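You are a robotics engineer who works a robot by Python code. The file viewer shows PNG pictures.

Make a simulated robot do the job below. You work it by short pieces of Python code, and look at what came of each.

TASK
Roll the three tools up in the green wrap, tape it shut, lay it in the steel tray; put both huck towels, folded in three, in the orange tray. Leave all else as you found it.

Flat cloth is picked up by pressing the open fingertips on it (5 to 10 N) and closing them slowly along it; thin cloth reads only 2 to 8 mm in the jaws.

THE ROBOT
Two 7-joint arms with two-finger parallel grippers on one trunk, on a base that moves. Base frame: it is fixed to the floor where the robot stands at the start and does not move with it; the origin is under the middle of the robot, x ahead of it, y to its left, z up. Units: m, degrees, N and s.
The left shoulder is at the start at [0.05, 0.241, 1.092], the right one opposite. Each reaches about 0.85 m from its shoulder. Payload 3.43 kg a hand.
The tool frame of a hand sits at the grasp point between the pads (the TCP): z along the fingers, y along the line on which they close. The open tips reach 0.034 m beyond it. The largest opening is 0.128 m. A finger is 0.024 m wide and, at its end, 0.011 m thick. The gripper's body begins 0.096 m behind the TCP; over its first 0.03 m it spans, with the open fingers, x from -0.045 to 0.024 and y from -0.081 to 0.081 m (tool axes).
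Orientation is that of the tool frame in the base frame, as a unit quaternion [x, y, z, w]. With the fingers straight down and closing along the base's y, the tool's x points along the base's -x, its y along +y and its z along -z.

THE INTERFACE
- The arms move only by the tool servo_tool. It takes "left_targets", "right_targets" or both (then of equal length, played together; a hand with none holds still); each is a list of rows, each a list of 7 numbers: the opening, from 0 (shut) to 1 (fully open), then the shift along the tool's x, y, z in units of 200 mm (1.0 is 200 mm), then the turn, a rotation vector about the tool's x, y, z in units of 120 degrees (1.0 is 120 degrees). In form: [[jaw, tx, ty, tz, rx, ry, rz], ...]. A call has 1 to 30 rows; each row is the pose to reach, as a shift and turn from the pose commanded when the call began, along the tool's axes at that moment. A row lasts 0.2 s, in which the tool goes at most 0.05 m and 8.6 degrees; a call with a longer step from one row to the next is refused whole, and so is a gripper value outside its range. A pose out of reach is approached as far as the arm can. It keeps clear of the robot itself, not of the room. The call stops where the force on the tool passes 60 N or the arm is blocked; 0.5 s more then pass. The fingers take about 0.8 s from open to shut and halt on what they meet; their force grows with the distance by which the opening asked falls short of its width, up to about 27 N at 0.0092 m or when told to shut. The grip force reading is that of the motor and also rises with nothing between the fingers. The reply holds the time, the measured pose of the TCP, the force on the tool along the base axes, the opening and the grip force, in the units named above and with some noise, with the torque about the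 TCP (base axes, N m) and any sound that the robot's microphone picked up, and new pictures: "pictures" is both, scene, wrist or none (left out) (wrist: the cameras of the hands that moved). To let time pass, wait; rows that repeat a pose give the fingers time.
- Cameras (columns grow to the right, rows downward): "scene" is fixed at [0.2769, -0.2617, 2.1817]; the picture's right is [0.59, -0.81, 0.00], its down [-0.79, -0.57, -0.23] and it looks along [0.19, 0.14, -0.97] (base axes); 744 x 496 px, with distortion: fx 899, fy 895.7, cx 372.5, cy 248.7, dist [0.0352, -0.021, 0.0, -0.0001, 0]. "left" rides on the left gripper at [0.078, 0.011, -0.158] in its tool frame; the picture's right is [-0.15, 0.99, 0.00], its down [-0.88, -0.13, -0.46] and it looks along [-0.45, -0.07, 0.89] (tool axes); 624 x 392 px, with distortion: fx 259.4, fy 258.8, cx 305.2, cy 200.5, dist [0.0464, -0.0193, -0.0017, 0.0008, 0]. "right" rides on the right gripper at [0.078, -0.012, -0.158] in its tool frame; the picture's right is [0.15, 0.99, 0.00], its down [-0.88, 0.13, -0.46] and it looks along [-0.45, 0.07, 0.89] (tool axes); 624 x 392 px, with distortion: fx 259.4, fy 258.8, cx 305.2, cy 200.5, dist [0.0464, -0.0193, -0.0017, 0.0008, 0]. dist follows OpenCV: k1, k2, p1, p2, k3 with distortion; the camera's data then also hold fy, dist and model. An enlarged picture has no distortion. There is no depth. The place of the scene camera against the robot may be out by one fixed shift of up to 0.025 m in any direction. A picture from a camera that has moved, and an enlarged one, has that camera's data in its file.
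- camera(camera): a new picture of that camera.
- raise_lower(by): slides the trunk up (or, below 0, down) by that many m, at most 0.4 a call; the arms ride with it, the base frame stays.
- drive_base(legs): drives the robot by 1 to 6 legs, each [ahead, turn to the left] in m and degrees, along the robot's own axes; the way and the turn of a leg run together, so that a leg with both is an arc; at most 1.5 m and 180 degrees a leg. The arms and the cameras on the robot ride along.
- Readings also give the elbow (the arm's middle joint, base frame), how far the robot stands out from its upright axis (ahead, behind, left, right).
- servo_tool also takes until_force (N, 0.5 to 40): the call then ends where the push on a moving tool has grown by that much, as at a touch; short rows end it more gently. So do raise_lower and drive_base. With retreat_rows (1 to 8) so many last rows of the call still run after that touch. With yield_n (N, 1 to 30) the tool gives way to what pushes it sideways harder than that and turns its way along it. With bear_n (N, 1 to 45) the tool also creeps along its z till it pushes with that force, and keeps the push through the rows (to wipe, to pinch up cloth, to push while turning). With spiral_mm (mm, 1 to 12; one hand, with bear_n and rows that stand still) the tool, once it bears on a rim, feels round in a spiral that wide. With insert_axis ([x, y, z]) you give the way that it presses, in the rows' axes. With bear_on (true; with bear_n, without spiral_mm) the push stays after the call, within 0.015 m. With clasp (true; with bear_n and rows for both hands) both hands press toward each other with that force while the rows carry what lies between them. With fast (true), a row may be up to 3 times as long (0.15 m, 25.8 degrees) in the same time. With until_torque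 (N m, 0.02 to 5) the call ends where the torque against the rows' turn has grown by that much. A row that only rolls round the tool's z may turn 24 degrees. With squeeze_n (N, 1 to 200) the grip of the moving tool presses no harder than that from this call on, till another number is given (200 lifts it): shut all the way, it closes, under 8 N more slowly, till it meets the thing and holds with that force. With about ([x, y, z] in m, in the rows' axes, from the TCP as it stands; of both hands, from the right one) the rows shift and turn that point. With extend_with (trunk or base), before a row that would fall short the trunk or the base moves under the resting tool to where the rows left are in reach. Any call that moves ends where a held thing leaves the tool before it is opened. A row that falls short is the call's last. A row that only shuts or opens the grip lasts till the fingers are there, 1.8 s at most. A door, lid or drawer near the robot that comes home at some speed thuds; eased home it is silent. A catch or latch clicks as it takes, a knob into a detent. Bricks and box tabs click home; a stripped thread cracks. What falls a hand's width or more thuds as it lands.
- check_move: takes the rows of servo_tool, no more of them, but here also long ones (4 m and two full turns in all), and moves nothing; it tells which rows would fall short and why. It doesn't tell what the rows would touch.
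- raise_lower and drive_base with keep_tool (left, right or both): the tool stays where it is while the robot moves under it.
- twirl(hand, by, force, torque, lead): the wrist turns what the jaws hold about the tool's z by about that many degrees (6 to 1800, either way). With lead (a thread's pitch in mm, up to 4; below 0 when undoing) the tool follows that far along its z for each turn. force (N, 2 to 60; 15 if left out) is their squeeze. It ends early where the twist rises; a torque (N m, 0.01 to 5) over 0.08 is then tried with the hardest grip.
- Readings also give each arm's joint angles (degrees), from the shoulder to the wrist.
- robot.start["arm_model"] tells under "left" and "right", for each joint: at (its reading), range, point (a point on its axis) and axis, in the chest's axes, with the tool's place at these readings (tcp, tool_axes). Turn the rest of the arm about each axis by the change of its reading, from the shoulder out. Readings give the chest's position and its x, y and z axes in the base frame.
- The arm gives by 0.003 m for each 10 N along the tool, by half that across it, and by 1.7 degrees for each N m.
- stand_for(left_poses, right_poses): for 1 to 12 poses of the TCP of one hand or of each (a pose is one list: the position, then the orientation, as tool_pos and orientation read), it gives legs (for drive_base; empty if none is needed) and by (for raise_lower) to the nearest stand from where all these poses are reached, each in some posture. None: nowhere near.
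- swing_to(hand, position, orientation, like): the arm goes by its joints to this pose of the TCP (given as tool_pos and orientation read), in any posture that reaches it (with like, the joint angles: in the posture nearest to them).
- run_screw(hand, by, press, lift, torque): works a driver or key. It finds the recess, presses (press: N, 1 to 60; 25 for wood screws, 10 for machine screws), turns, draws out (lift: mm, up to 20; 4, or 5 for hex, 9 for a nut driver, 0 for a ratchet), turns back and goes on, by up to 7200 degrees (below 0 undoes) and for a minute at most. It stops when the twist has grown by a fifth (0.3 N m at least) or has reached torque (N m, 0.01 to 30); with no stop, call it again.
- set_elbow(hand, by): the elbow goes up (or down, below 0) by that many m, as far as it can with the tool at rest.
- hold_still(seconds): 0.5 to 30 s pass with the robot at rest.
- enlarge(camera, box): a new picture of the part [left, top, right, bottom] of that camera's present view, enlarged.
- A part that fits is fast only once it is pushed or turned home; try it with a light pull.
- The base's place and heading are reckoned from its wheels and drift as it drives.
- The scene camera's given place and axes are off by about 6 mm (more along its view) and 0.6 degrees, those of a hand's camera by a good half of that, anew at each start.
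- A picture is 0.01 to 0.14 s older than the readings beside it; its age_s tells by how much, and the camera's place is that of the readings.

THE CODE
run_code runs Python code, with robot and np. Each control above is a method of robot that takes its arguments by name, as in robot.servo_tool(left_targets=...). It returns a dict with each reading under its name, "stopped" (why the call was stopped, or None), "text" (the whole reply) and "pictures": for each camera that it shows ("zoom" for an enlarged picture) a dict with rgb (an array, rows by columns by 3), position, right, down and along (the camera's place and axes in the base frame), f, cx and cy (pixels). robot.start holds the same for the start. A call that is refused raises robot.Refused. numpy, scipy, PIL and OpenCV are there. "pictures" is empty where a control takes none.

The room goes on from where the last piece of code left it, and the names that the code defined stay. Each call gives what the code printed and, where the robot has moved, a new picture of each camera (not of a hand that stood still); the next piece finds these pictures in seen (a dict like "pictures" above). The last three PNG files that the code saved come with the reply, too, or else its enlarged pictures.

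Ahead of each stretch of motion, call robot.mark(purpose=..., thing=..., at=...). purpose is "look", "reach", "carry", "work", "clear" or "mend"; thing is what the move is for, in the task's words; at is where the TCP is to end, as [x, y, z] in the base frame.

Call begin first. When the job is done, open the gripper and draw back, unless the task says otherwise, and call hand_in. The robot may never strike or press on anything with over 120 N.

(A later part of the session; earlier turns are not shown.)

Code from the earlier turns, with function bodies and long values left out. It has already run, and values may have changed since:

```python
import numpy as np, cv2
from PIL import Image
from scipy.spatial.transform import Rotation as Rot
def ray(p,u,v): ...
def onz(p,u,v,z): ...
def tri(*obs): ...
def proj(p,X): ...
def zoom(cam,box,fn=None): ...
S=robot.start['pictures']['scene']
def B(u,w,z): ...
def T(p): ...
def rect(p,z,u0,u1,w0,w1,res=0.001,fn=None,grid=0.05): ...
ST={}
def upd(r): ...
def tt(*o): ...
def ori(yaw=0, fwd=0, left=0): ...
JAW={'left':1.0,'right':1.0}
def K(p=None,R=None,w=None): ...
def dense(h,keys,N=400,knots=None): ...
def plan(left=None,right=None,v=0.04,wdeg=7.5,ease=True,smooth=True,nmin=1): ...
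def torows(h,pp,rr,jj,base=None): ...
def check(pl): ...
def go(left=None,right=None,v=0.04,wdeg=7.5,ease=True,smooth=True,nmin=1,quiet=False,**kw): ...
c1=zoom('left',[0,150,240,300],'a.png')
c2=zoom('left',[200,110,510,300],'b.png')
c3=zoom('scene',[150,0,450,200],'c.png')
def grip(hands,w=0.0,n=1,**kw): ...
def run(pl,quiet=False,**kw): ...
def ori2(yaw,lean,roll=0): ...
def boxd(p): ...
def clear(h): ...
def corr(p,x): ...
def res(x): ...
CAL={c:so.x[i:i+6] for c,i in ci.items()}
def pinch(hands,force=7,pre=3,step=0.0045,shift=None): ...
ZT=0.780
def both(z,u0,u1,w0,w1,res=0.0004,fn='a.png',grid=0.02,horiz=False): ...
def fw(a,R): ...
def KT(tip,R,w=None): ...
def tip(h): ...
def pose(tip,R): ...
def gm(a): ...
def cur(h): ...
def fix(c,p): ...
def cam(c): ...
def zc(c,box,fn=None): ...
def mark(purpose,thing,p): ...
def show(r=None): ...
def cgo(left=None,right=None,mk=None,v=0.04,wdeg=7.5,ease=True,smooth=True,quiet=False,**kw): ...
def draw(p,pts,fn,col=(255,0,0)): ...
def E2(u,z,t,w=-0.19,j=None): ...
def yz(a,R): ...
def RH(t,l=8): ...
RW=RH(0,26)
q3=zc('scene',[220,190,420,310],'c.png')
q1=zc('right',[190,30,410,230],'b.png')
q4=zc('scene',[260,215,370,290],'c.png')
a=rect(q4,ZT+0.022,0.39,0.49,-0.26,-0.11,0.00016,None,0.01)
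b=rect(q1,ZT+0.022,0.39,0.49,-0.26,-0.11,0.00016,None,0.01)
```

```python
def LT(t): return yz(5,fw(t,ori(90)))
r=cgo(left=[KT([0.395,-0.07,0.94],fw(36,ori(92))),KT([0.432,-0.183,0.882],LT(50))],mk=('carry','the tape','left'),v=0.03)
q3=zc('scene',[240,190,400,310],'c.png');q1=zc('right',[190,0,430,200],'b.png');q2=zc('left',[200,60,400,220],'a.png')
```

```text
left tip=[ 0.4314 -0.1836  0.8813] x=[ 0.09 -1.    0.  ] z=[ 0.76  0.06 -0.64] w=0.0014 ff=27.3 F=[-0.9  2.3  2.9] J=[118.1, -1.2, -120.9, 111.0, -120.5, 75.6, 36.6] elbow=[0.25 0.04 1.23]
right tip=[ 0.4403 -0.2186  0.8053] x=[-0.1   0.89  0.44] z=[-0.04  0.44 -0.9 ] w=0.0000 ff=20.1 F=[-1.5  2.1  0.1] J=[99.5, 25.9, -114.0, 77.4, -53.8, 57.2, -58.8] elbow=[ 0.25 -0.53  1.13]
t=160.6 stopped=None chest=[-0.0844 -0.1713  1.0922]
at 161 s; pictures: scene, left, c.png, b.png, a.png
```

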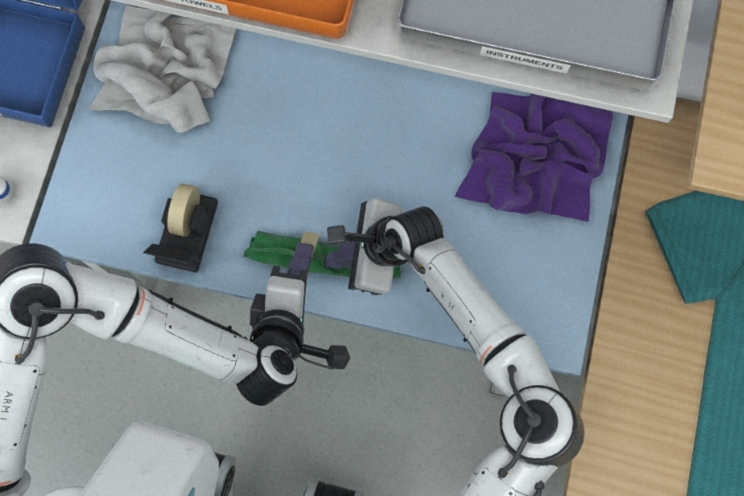

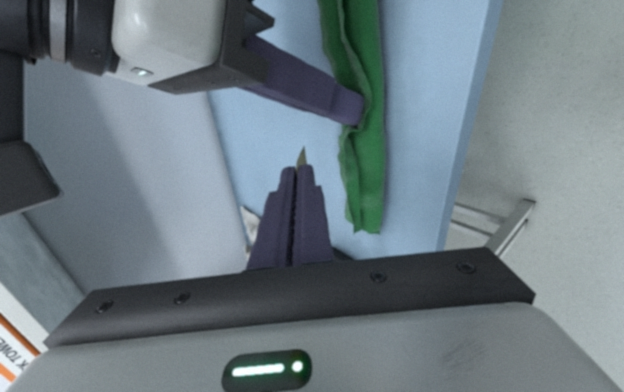

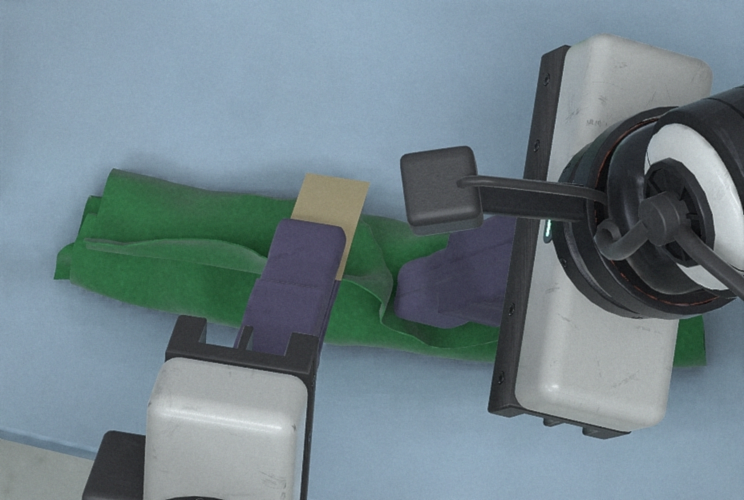

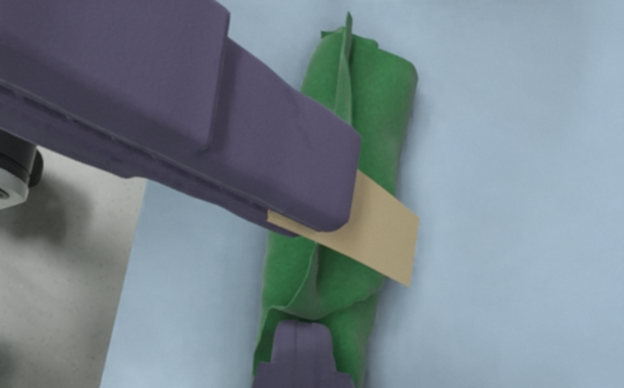

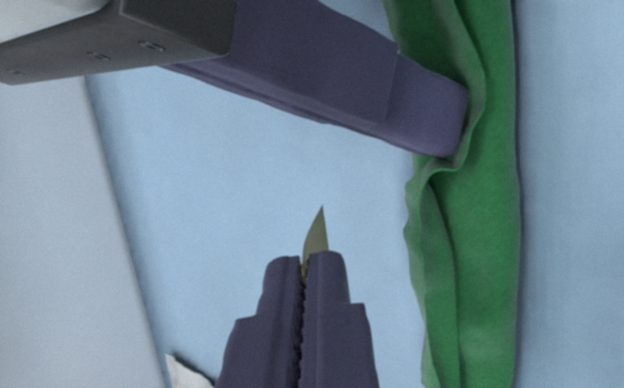

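```python
eL=tt((q3,305,174),(q1,420,219));eR=tt((q3,368,183),(q1,410,287));hR=tt((q3,342,279),(q1,267,220))
print(eL,eR,hR,tip('left'))
e=(eL[0]+eR[0])/2;print(e-tip('left'),np.linalg.norm(e-tip('left')),np.linalg.norm(eR[0]-hR[0]))
print('fin',tt((q3,383,321),(q1,268,307)))
```

```text
(array([ 0.4699, -0.1642,  0.8309]), [0.0003, 0.0003]) (array([ 0.4738, -0.1872,  0.8245]), [0.0003, 0.0003]) (array([ 0.4219, -0.1953,  0.8887]), [0.0008, 0.0008]) [ 0.4314 -0.1836  0.8813]
[ 0.0405  0.0079 -0.0536] 0.06764659498727547 0.08296379870960009
fin (array([ 0.4247, -0.2063,  0.8192]), [0.0006, 0.0006])
at 161 s; pictures: none, as the robot has not moved
```

```python
r=cgo(left=[KT([0.430,-0.183,0.842],LT(50)),KT([0.421,-0.184,0.829],LT(57)),KT([0.415,-0.1845,0.818],LT(63)),KT([0.413,-0.1845,0.812],LT(68))],mk=('work','the tape','left'),v=0.01,wdeg=4)
q3=zc('scene',[260,215,380,295],'c.png');q1=zc('right',[220,40,400,200],'b.png');q2=zc('left',[220,80,380,220],'a.png')
```

```text
left tip=[ 0.4132 -0.1842  0.8124] x=[ 0.09 -1.   -0.  ] z=[ 0.92  0.08 -0.38] w=0.0014 ff=27.2 F=[-0.3  2.   2.9] J=[99.9, -13.6, -133.0, 109.3, -144.0, 97.0, 55.9] elbow=[ 0.26 -0.02  1.13]
right tip=[ 0.4403 -0.2188  0.8052] x=[-0.1   0.89  0.44] z=[-0.04  0.44 -0.9 ] w=0.0000 ff=20.1 F=[-1.2  1.3  1. ] J=[99.4, 25.9, -114.0, 77.4, -53.9, 57.1, -58.9] elbow=[ 0.25 -0.53  1.13]
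t=163.0 stopped=None chest=[-0.0844 -0.1716  1.093 ]
at 163 s; pictures: scene, left, c.png, b.png, a.png
```

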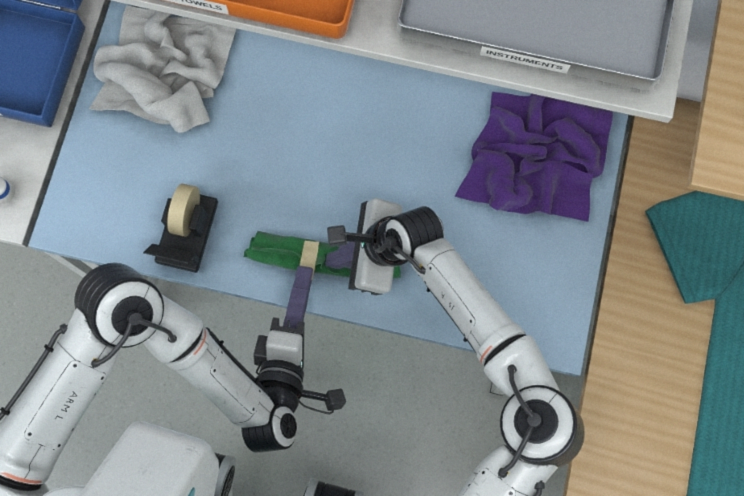

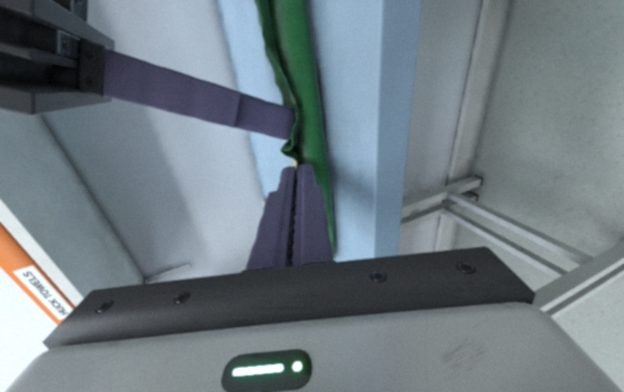

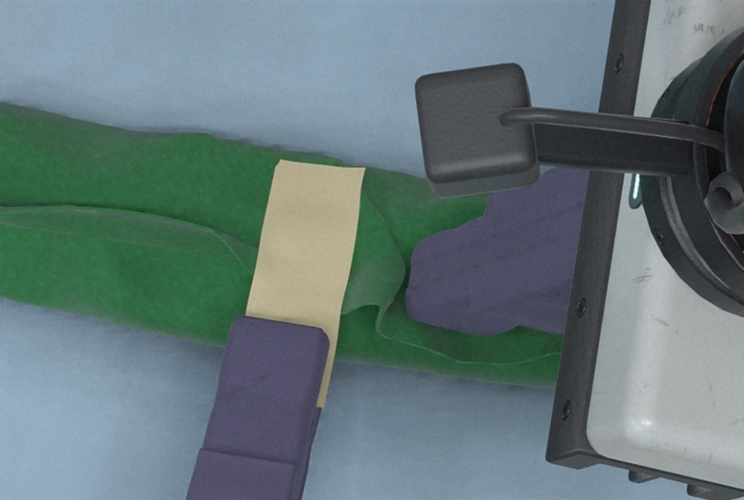

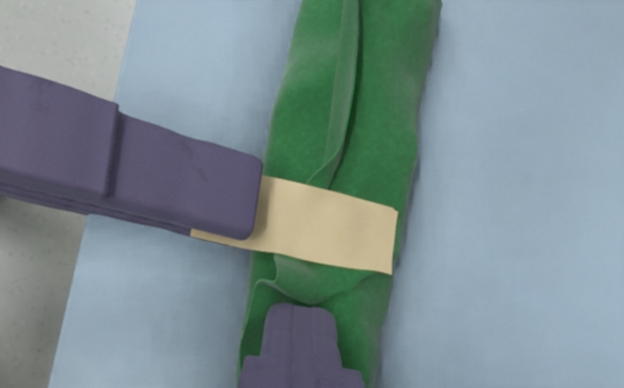

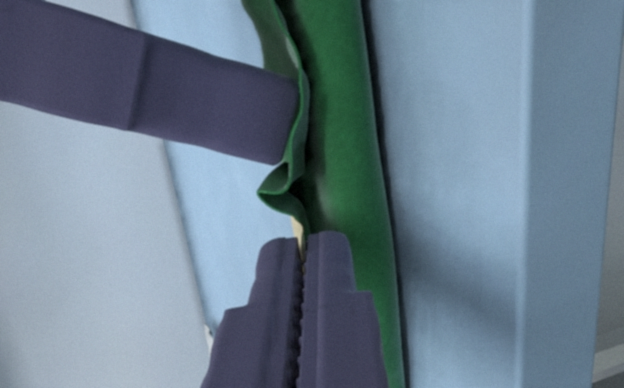

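```python
a=rect(q3,ZT+0.026,0.37,0.49,-0.25,-0.12,0.0002,None,0.01);b=rect(q1,ZT+0.026,0.37,0.49,-0.25,-0.12,0.0002,None,0.01)
Image.fromarray(np.hstack([a,b])).save('b.png')
```

```text
at 163 s; pictures: b.png
```

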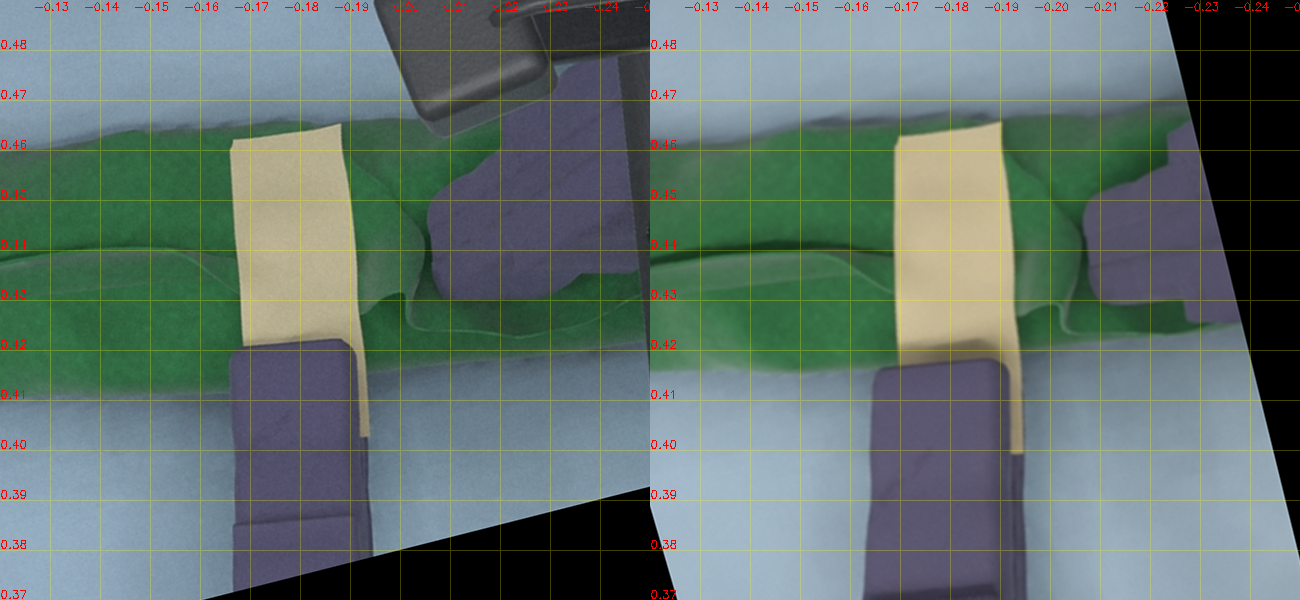

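```python
def press(h,force,n=5):
    r=upd(robot.servo_tool(**{h+'_targets':[[JAW[h],0,0,0,0,0,0]]*n},bear_n=force))
    extra=[l for l in r['text'].split('\n') if not l.startswith(('left_','right_','time','trunk travel','robot x','stands out','chest','left joints','right joints'))]
    if extra: print('  >>',extra)
    print(h,'pressed',tip(h),T(ST[h+'_force']));return r
RPz=yz(5,ori2(-90,1))
cgo(right=[KT([0.443,-0.218,0.826],RH(0,22)),KT([0.448,-0.185,0.826],RPz),KT([0.447,-0.180,0.803],RPz)],
    left=[K(),K(),KT([0.4125,-0.1845,0.805],LT(70))],mk=('work','the tape'),v=0.015,quiet=True)
press('right',8,6);show()
q3=zc('scene',[260,215,380,295],'c.png');q2=zc('left',[220,80,380,220],'a.png')
```

```text
right pressed [ 0.4472 -0.1799  0.7995] [-1.4638  0.915   8.    ]
left tip=[ 0.4127 -0.1832  0.8048] x=[ 0.09 -1.   -0.  ] z=[ 0.94  0.08 -0.34] w=0.0014 ff=27.3 F=[1.8 2.5 2.7] J=[97.9, -15.2, -135.4, 108.0, -146.0, 98.9, 57.9] elbow=[ 0.26 -0.03  1.12]
right tip=[ 0.4472 -0.1799  0.7995] x=[-0.08  1.    0.02] z=[ 0.    0.02 -1.  ] w=0.0000 ff=19.7 F=[-1.5  0.9  8. ] J=[105.2, 0.3, -122.5, 63.3, -59.5, 69.2, -42.3] elbow=[ 0.27 -0.4   1.16]
t=166.4 stopped=None chest=[-0.0849 -0.1715  1.0919]
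at 166 s; pictures: scene, right, left, c.png, a.png
```

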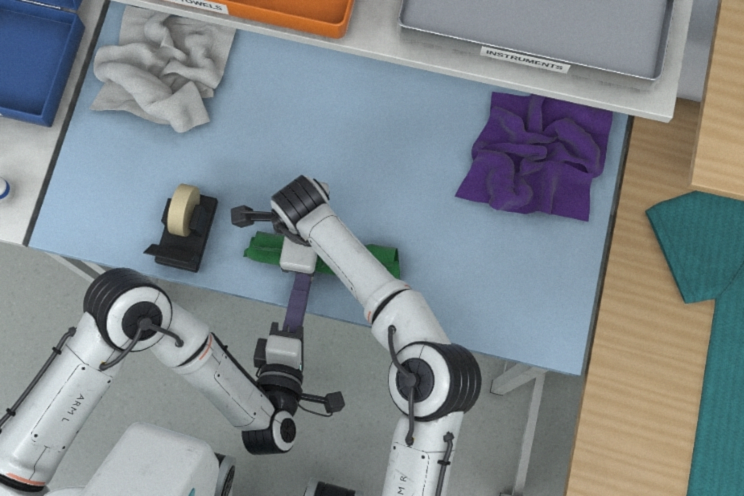

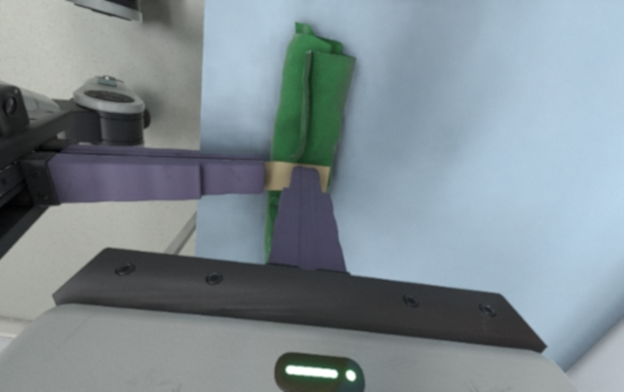

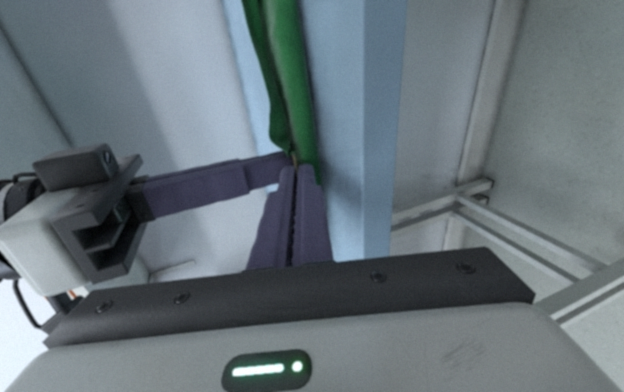

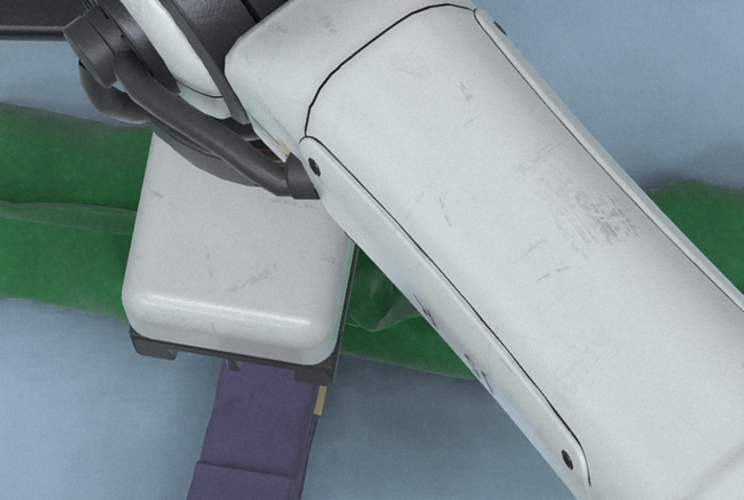

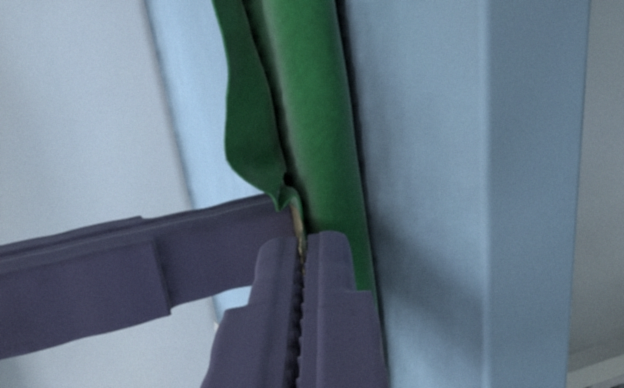

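```python
mark('clear','the tape',[0.355,-0.187,0.83])
grip('left',0.011)
r=cgo(left=[KT([0.386,-0.1865,0.814],LT(70),0.011)],v=0.01)
q2=zc('left',[220,80,380,220],'a.png');q1=zc('right',[220,110,380,220],'b.png')
```

```text
left tip=[ 0.3856 -0.1862  0.8146] x=[ 0.09 -1.    0.  ] z=[ 0.94  0.08 -0.34] w=0.0115 ff=0.1 F=[-0.2  2.4  1. ] J=[98.3, -16.4, -132.8, 111.9, -143.8, 103.4, 59.0] elbow=[ 0.26 -0.03  1.12]
right tip=[ 0.4476 -0.1797  0.7995] x=[-0.08  1.    0.02] z=[ 0.    0.02 -1.  ] w=0.0000 ff=20.0 F=[-0.4  1.1  7.6] J=[105.2, 0.3, -122.5, 63.3, -59.6, 69.1, -42.3] elbow=[ 0.27 -0.4   1.16]
t=168.4 stopped=None chest=[-0.0849 -0.1715  1.0918]
at 169 s; pictures: scene, left, a.png, b.png
```

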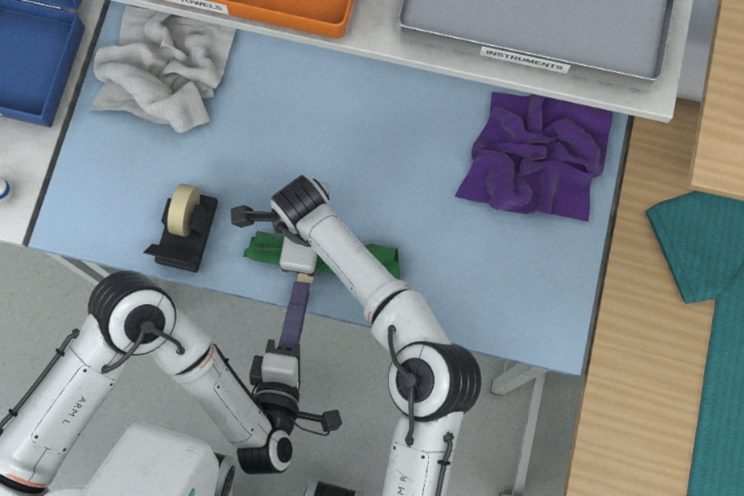

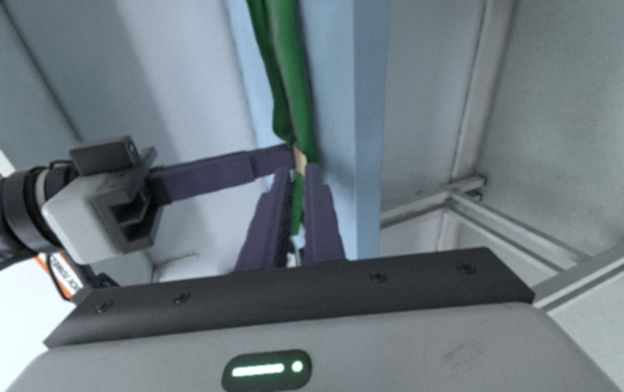

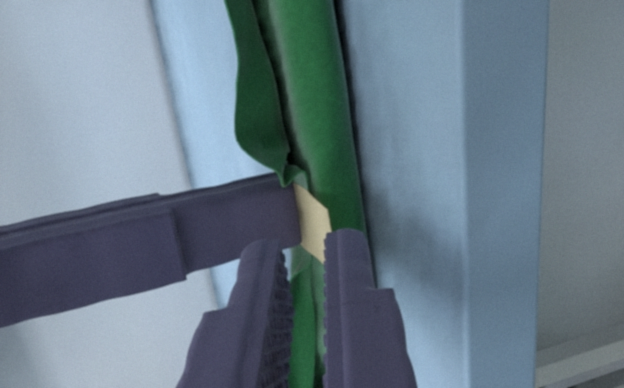

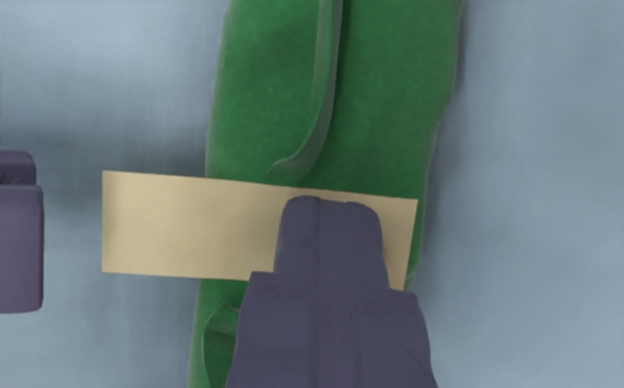

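```python
cgo(left=[KT([0.392,-0.183,0.830],LT(63),0.0),KT([0.409,-0.182,0.826],LT(60)),KT([0.414,-0.182,0.812],LT(60)),KT([0.4145,-0.182,0.799],LT(60))],mk=('work','the tape','left'),v=0.012,quiet=True)
press('left',6,6);show()
q2=zc('left',[220,80,380,220],'a.png');q1=zc('right',[220,110,380,220],'b.png')
```

```text
left pressed [ 0.4182 -0.1813  0.7964] [-1.7757  2.0117  2.3   ]
left tip=[ 0.4182 -0.1813  0.7964] x=[ 0.09 -1.    0.  ] z=[ 0.86  0.07 -0.5 ] w=0.0000 ff=20.2 F=[-1.8  2.   2.3] J=[100.3, -8.2, -129.6, 109.3, -141.7, 89.4, 50.3] elbow=[0.27 0.01 1.13]
right tip=[ 0.4477 -0.1797  0.7995] x=[-0.08  1.    0.02] z=[ 0.    0.02 -1.  ] w=0.0000 ff=20.4 F=[-0.3  1.   7.6] J=[105.2, 0.3, -122.5, 63.3, -59.6, 69.1, -42.3] elbow=[ 0.27 -0.4   1.16]
t=171.9 stopped=None chest=[-0.0849 -0.1715  1.0918]
at 172 s; pictures: scene, left, a.png, b.png
```

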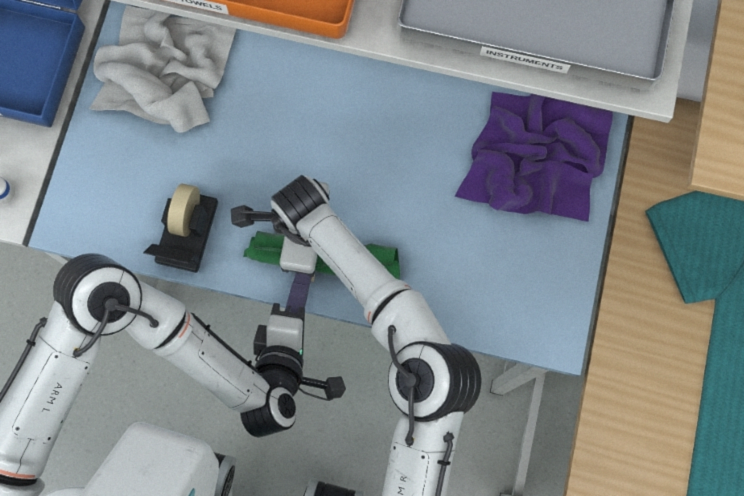

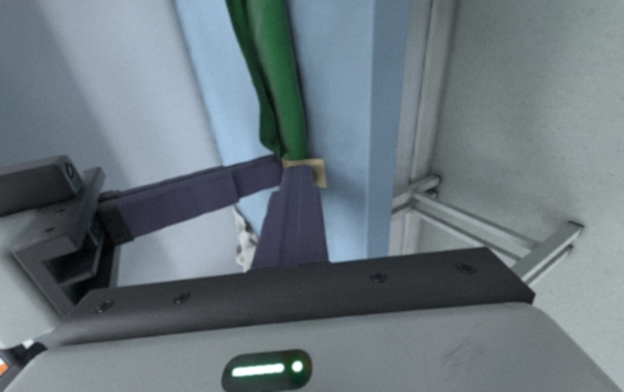

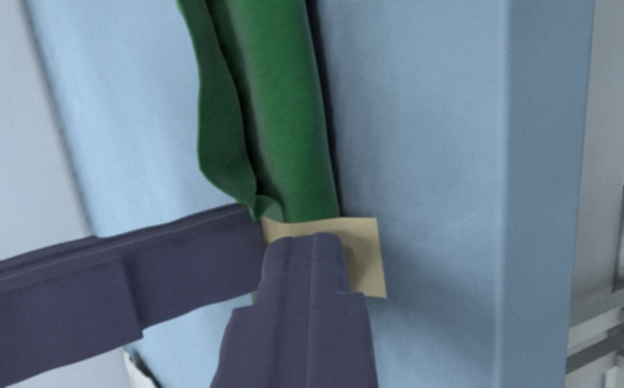

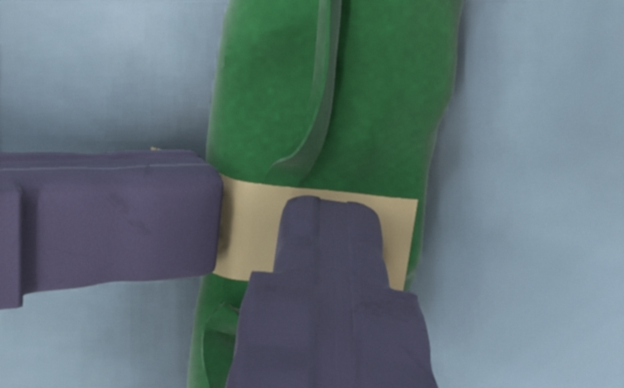

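```python
press('left',7,10);show()
q2=zc('left',[240,110,360,210],'a.png');q1=zc('right',[220,110,380,220],'b.png')
```

```text
left pressed [ 0.4238 -0.1815  0.7933] [-3.6338  1.6839  2.2   ]
left tip=[ 0.4238 -0.1815  0.7933] x=[ 0.09 -1.    0.  ] z=[ 0.86  0.07 -0.5 ] w=0.0000 ff=20.0 F=[-3.6  1.7  2.2] J=[99.9, -8.0, -130.0, 108.1, -142.1, 88.5, 49.9] elbow=[0.27 0.01 1.13]
right tip=[ 0.4475 -0.1799  0.7996] x=[-0.08  1.    0.02] z=[ 0.    0.02 -1.  ] w=0.0000 ff=20.5 F=[-0.5  0.9  7.6] J=[105.2, 0.3, -122.5, 63.3, -59.6, 69.1, -42.4] elbow=[ 0.27 -0.4   1.16]
t=174.7 stopped=None chest=[-0.0851 -0.1715  1.0919]
at 175 s; pictures: scene, left, a.png, b.png
```

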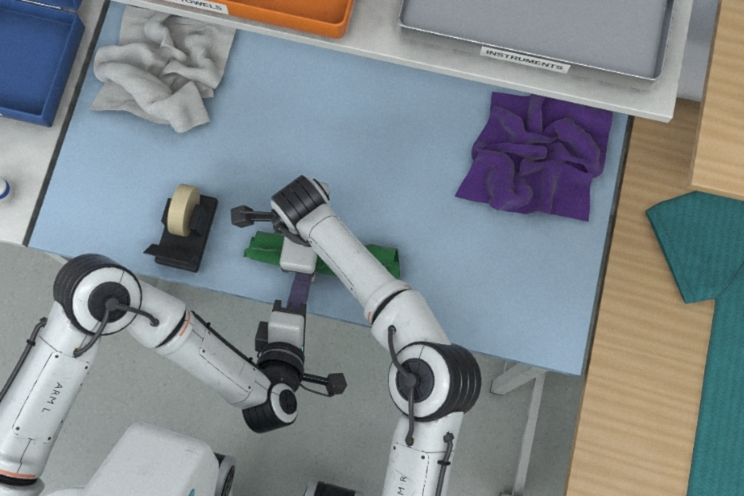

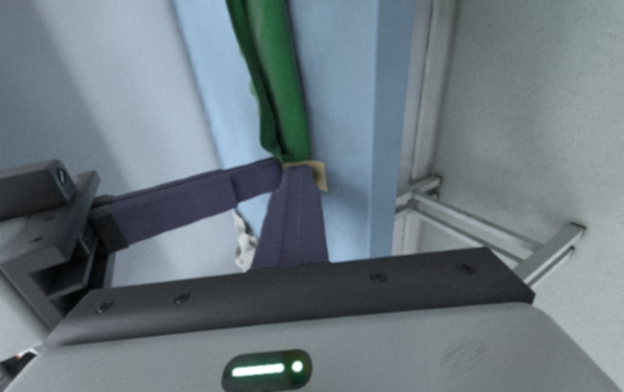

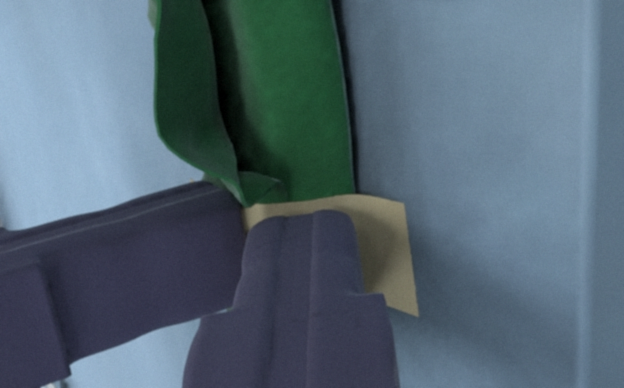

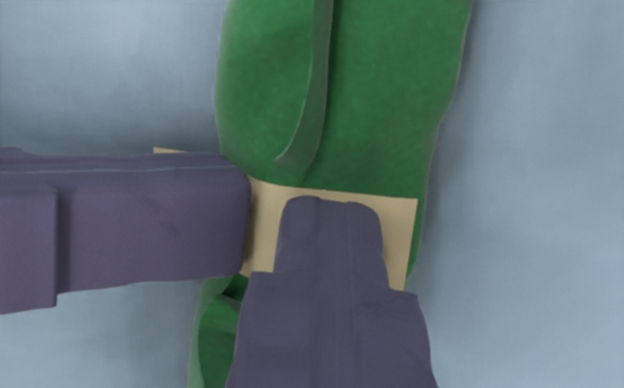

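```python
RLc=yz(7,ori2(90,8));RRc=yz(7,ori2(-90,8))
r=cgo(left=[KT([0.400,-0.183,0.810],LT(60)),KT([0.40,-0.12,0.86],yz(6,fw(30,ori2(90,10))),0.04),KT([0.432,-0.096,0.85],RLc,0.066)],
      right=[KT([0.4475,-0.182,0.825],RPz),KT([0.455,-0.26,0.85],RRc,0.04),KT([0.462,-0.305,0.85],RRc,0.066)],mk=('clear','the tape'),v=0.03)
q3=zc('scene',[260,215,380,295],'c.png');q2=zc('left',[220,0,420,200],'a.png');q1=zc('right',[200,0,400,200],'b.png')
```

```text
left tip=[ 0.4325 -0.0962  0.8497] x=[ 0.12 -0.98  0.14] z=[ 0.02 -0.14 -0.99] w=0.0666 ff=0.0 F=[-0.4 -0.3 -0.1] J=[106.1, 23.9, -109.6, 83.0, -69.5, 72.3, -28.3] elbow=[0.25 0.18 1.17]
right tip=[ 0.4619 -0.3045  0.8464] x=[-0.12  0.98  0.14] z=[-0.02  0.13 -0.99] w=0.0670 ff=0.1 F=[-0.2  1.4  1.8] J=[110.0, 22.8, -120.7, 72.8, -58.0, 71.1, -58.0] elbow=[ 0.24 -0.52  1.18]
t=177.7 stopped=None chest=[-0.0844 -0.1716  1.0922]
at 178 s; pictures: scene, right, left, c.png, a.png, b.png
```

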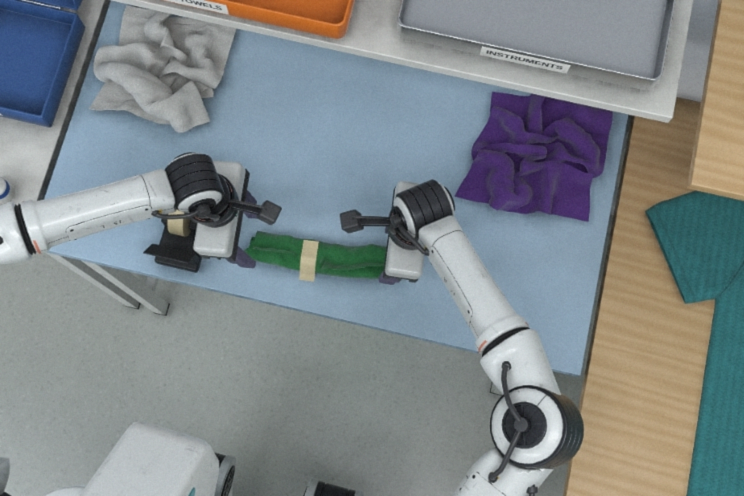

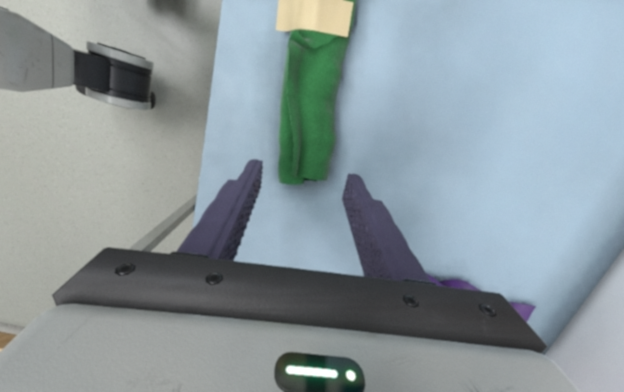

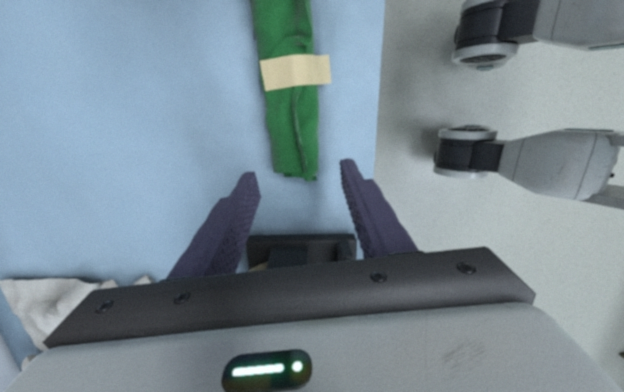

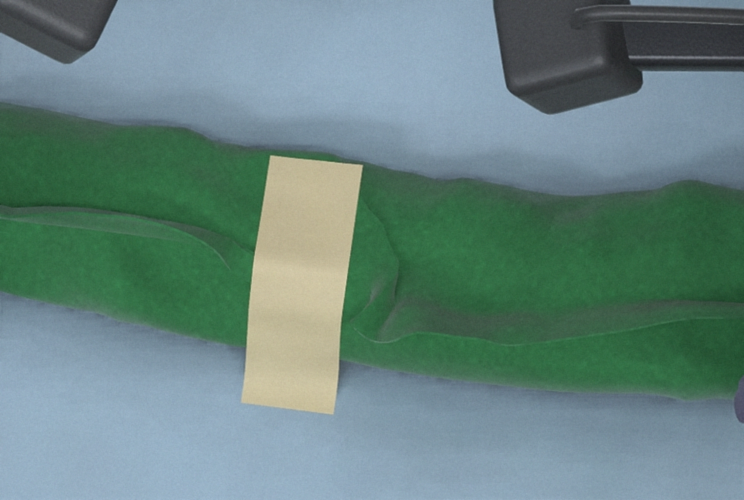

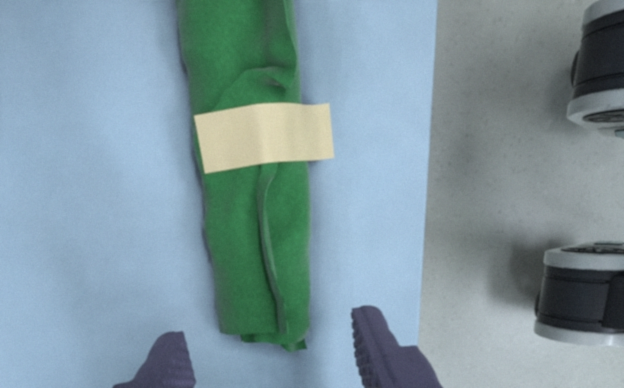

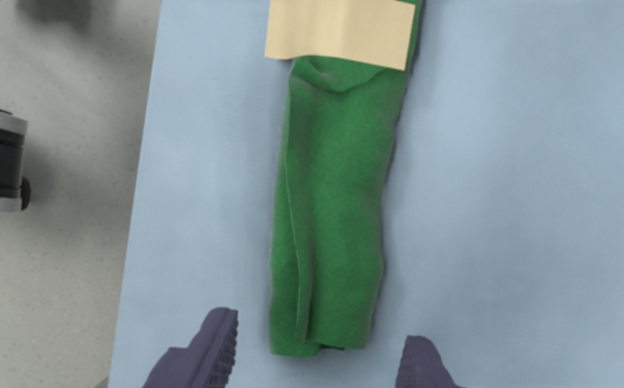

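```python
print('near end R',tt((q3,333,414),(q2,330,103),(q1,265,56)));print('near end L',tt((q3,242,403),(q2,333,158)))
print('far end R',tt((q3,362,165),(q2,194,115),(q1,405,70)));print('far L',tt((q3,270,155),(q2,205,173)))
print('mid L',tt((q3,253,262),(q2,264,163)))
both(ZT+0.012,0.38,0.52,-0.36,-0.04,0.0004,'a.png',0.01)
Sc=corr(S,CAL['scene']);c1c=corr(c1,CAL['left']);c2c=corr(c2,CAL['left']);c3c=corr(c3,CAL['scene'])
print('steel rim FL',tt((c1c,380,203),(c3c,620,62)))
for z in (1.18,):
    print('steel',T(onz(Sc,401,25,z)),T(onz(Sc,660,80,z)),T(onz(Sc,675,0,z)),'far right',T(onz(c1c,135,298,z)))
print('orange rim FR',T(onz(c3c,485,60,1.185)),'FL',T(onz(c2c,555,152,1.185)),'far R',T(onz(c2c,66,285,1.185)))
```

```text
near end R (array([ 0.406 , -0.1948,  0.7784]), [0.0012, 0.0018, 0.0015])
near end L (array([ 0.4028, -0.1709,  0.7829]), [0.0002, 0.0002])
far end R (array([ 0.4674, -0.1876,  0.7967]), [0.0014, 0.0017, 0.0014])
far L (array([ 0.4616, -0.1638,  0.807 ]), [0.0007, 0.0007])
mid L (array([ 0.4346, -0.1672,  0.8065]), [0.0001, 0.0001])
steel rim FL (array([ 0.6742, -0.2539,  1.1734]), [0.0014, 0.0014])
steel [ 0.6693 -0.2565  1.18  ] [ 0.6755 -0.5739  1.18  ] [ 0.7837 -0.5729  1.18  ] far right [ 0.7963 -0.539   1.18  ]
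orange rim FR [ 0.6518 -0.1918  1.185 ] FL [0.6372 0.2076 1.185 ] far R [ 0.8236 -0.1765  1.185 ]
at 178 s; pictures: a.png
```

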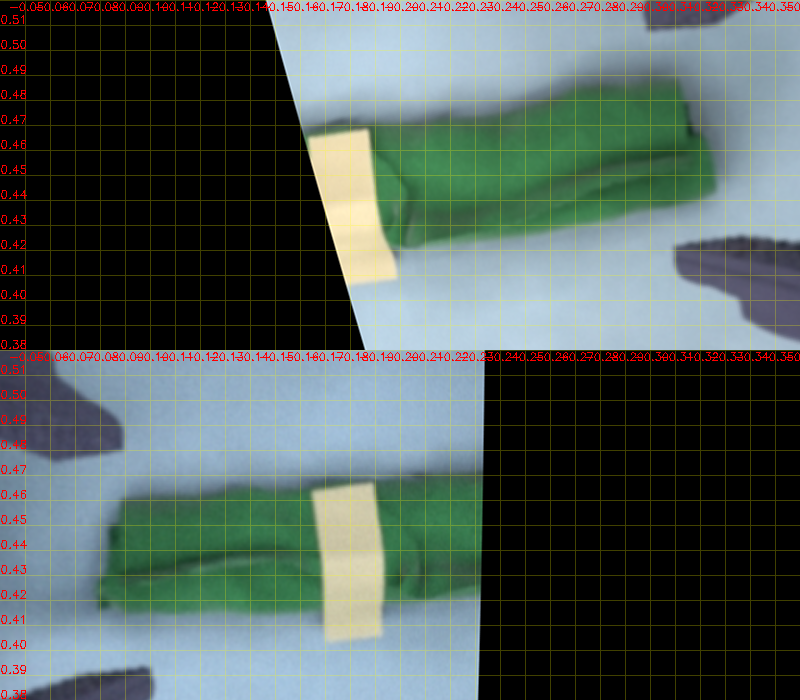

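```python
cgo(left=[KT([0.437,-0.098,0.81],RLc,0.062),KT([0.437,-0.098,0.7845],RLc)],right=[KT([0.463,-0.299,0.812],RRc,0.062),KT([0.463,-0.299,0.7875],RRc)],mk=('reach','the taped roll'),v=0.022,quiet=True)
print(tip('left'),tip('right'))
r=pinch(['left','right'],force=4,pre=3,step=0.021)
q3=zc('scene',[240,200,400,310],'c.png')
```

```text
[ 0.4372 -0.0977  0.7838] [ 0.4631 -0.2997  0.7872]
left tip=[ 0.4367 -0.0984  0.7816] x=[ 0.12 -0.98  0.14] z=[ 0.02 -0.13 -0.99] w=0.0050 ff=26.9 F=[-1.6  0.3  4.5] J=[100.1, 21.6, -113.6, 80.9, -73.1, 65.4, -28.5] elbow=[0.26 0.16 1.14]
right tip=[ 0.4627 -0.298   0.7828] x=[-0.12  0.98  0.15] z=[-0.02  0.15 -0.99] w=0.0043 ff=16.7 F=[-1.2  1.3  4. ] J=[103.3, 21.8, -121.9, 72.3, -61.4, 64.3, -57.0] elbow=[ 0.25 -0.51  1.15]
t=186.8 stopped=None chest=[-0.0851 -0.1715  1.0924]
at 187 s; pictures: scene, right, left, c.png
```

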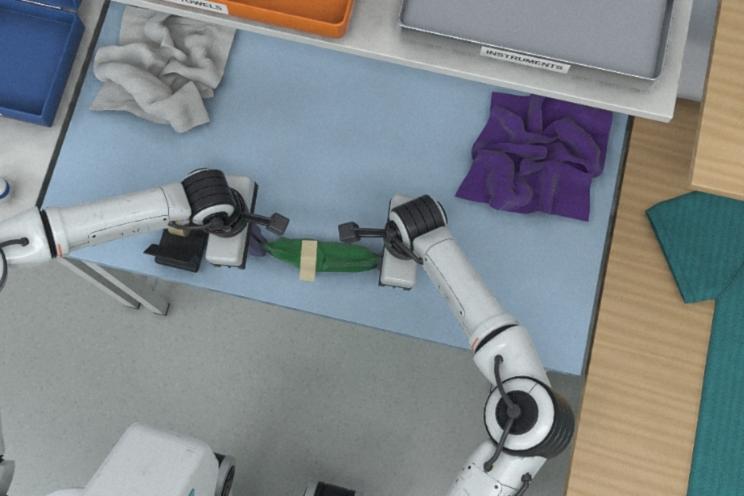

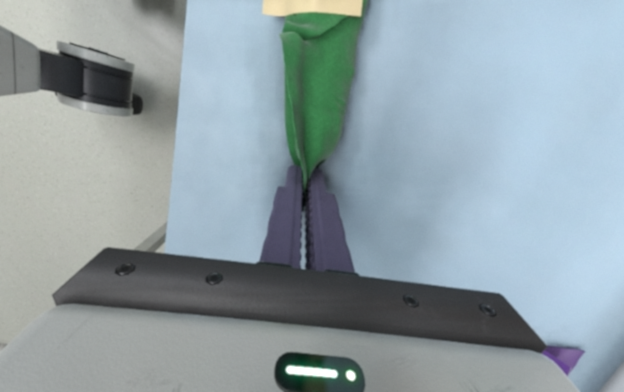

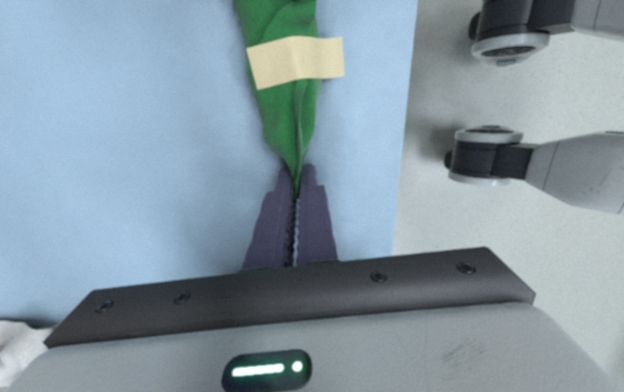

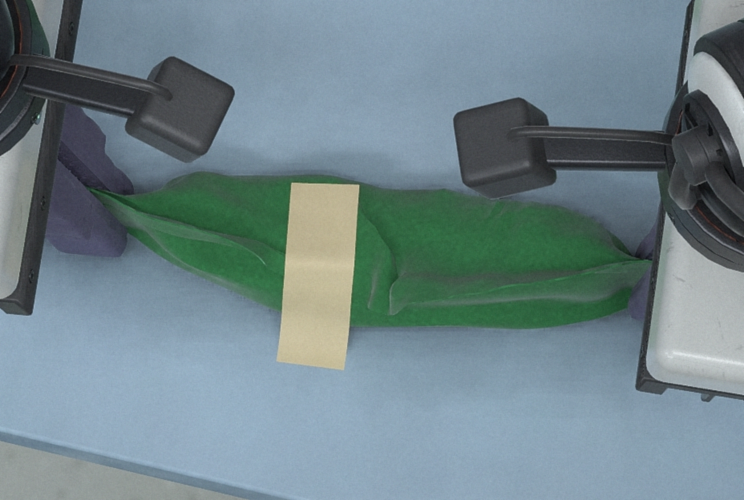

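```python
class Pair:
    def __init__(s):
        s.tl,s.tr=tip('left'),tip('right');s.Rl,s.Rr=cur('left')[1],cur('right')[1]
        s.c=(s.tl+s.tr)/2;d=s.tl-s.tr;s.yaw=np.degrees(np.arctan2(-d[0],d[1]));s.len=np.linalg.norm(d[:2])
        s.Rl0=yz(-s.yaw,s.Rl);s.Rr0=yz(-s.yaw,s.Rr)
    def key(s,c,yaw=None,t=0,ln=None,w=None):
        yaw=s.yaw if yaw is None else yaw;ln=s.len if ln is None else ln
        a=Rot.from_euler('z',yaw,degrees=True).apply([0,ln/2,0])
        return KT(np.array(c)+a,yz(yaw,fw(t,s.Rl0)),w),KT(np.array(c)-a,yz(yaw,fw(t,s.Rr0)),w)
    def path(s,L):
        ks=[s.key(*x) for x in L];return dict(left=[k[0] for k in ks],right=[k[1] for k in ks])
PR=Pair();print(PR.c,PR.yaw,PR.len)
ln=PR.len+0.002
r=cgo(**PR.path([([0.445,-0.1988,0.794],None,0,ln),([0.433,-0.200,0.803],None,4,ln),([0.418,-0.202,0.801],None,6,ln)]),mk=('work','the tape'),v=0.007,wdeg=3)
q3=zc('scene',[240,210,400,320],'c.png');q2=zc('left',[220,0,400,130],'a.png')
```

```text
[ 0.4497 -0.1982  0.7822] 7.432320326624239 0.20137832260771946
left tip=[ 0.4051 -0.1007  0.7993] x=[ 0.11 -0.98  0.14] z=[ 0.12 -0.12 -0.99] w=0.0050 ff=27.1 F=[ 0.5  0.9 -0.2] J=[105.9, 25.8, -115.6, 97.3, -81.2, 61.0, -15.3] elbow=[0.25 0.19 1.16]
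right tip=[ 0.4316 -0.3033  0.7989] x=[-0.13  0.98  0.14] z=[ 0.09  0.15 -0.98] w=0.0043 ff=16.7 F=[-0.5  1.9  0.1] J=[110.5, 29.2, -124.8, 91.2, -69.3, 56.3, -45.9] elbow=[ 0.23 -0.55  1.18]
t=189.2 stopped=None chest=[-0.0843 -0.1714  1.0923]
at 189 s; pictures: scene, right, left, c.png, a.png
```

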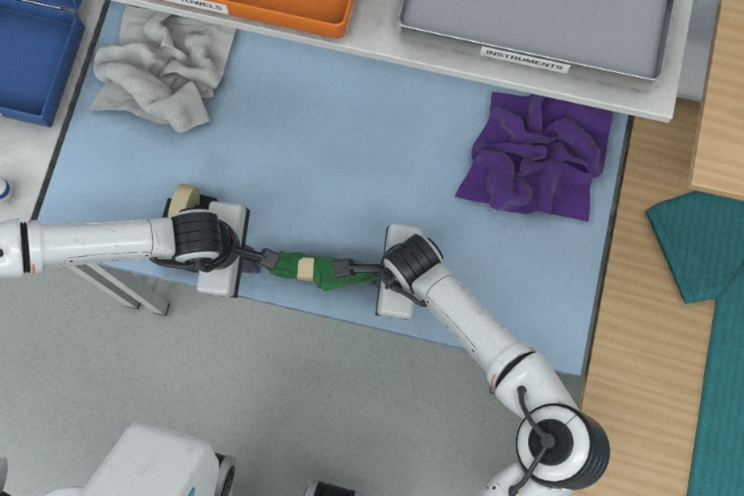

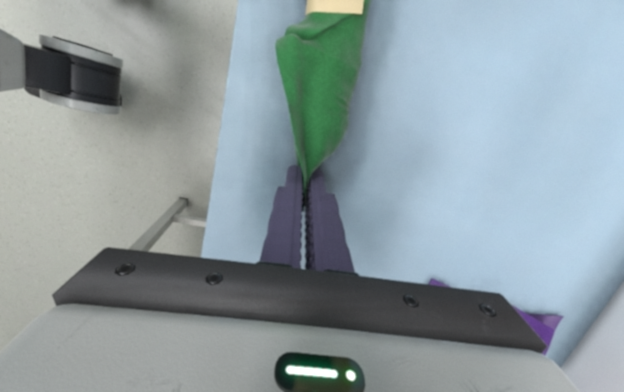

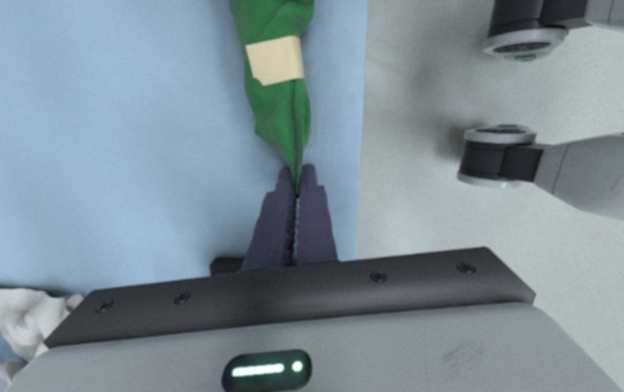

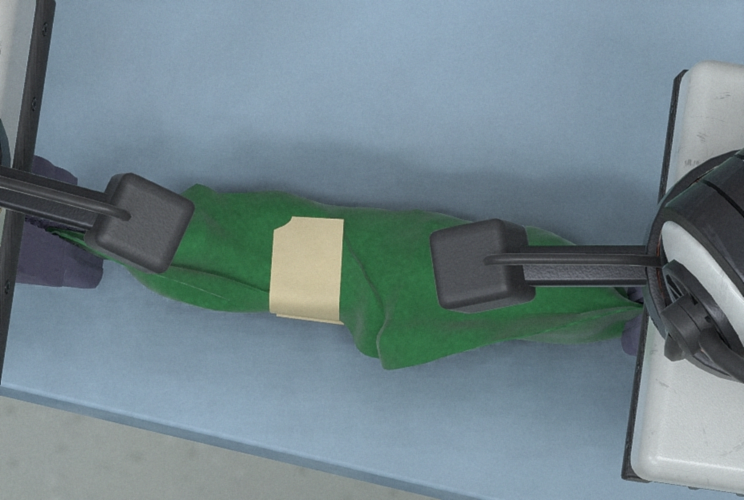

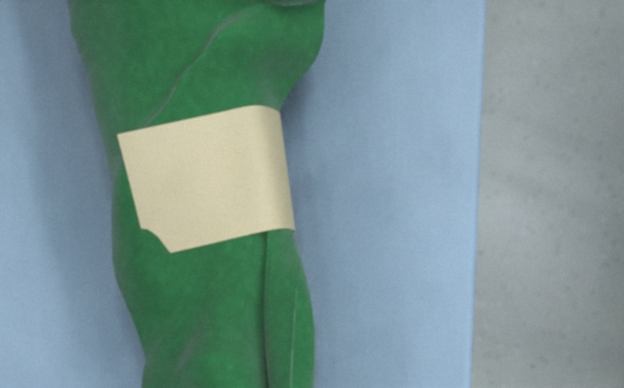

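```python
r=cgo(**PR.path([([0.412,-0.2025,0.812],None,8,ln),([0.409,-0.203,0.826],None,10,ln)]),mk=('work','the tape'),v=0.005,wdeg=3)
q3=zc('scene',[240,210,400,320],'c.png');q2=zc('left',[220,0,400,130],'a.png')
```

```text
left tip=[ 0.3958 -0.1019  0.8263] x=[ 0.1  -0.99  0.13] z=[ 0.19 -0.11 -0.98] w=0.0050 ff=26.6 F=[1.4 0.1 0.4] J=[110.3, 26.8, -115.4, 103.8, -84.6, 61.7, -9.1] elbow=[0.24 0.19 1.18]
right tip=[ 0.4218 -0.3036  0.826 ] x=[-0.15  0.98  0.15] z=[ 0.15  0.17 -0.97] w=0.0043 ff=16.7 F=[-0.3  1.5  1. ] J=[115.3, 32.7, -124.9, 98.8, -72.7, 54.6, -41.5] elbow=[ 0.21 -0.57  1.2 ]
t=190.9 stopped=None chest=[-0.0844 -0.1715  1.0923]
at 191 s; pictures: scene, right, left, c.png, a.png
```

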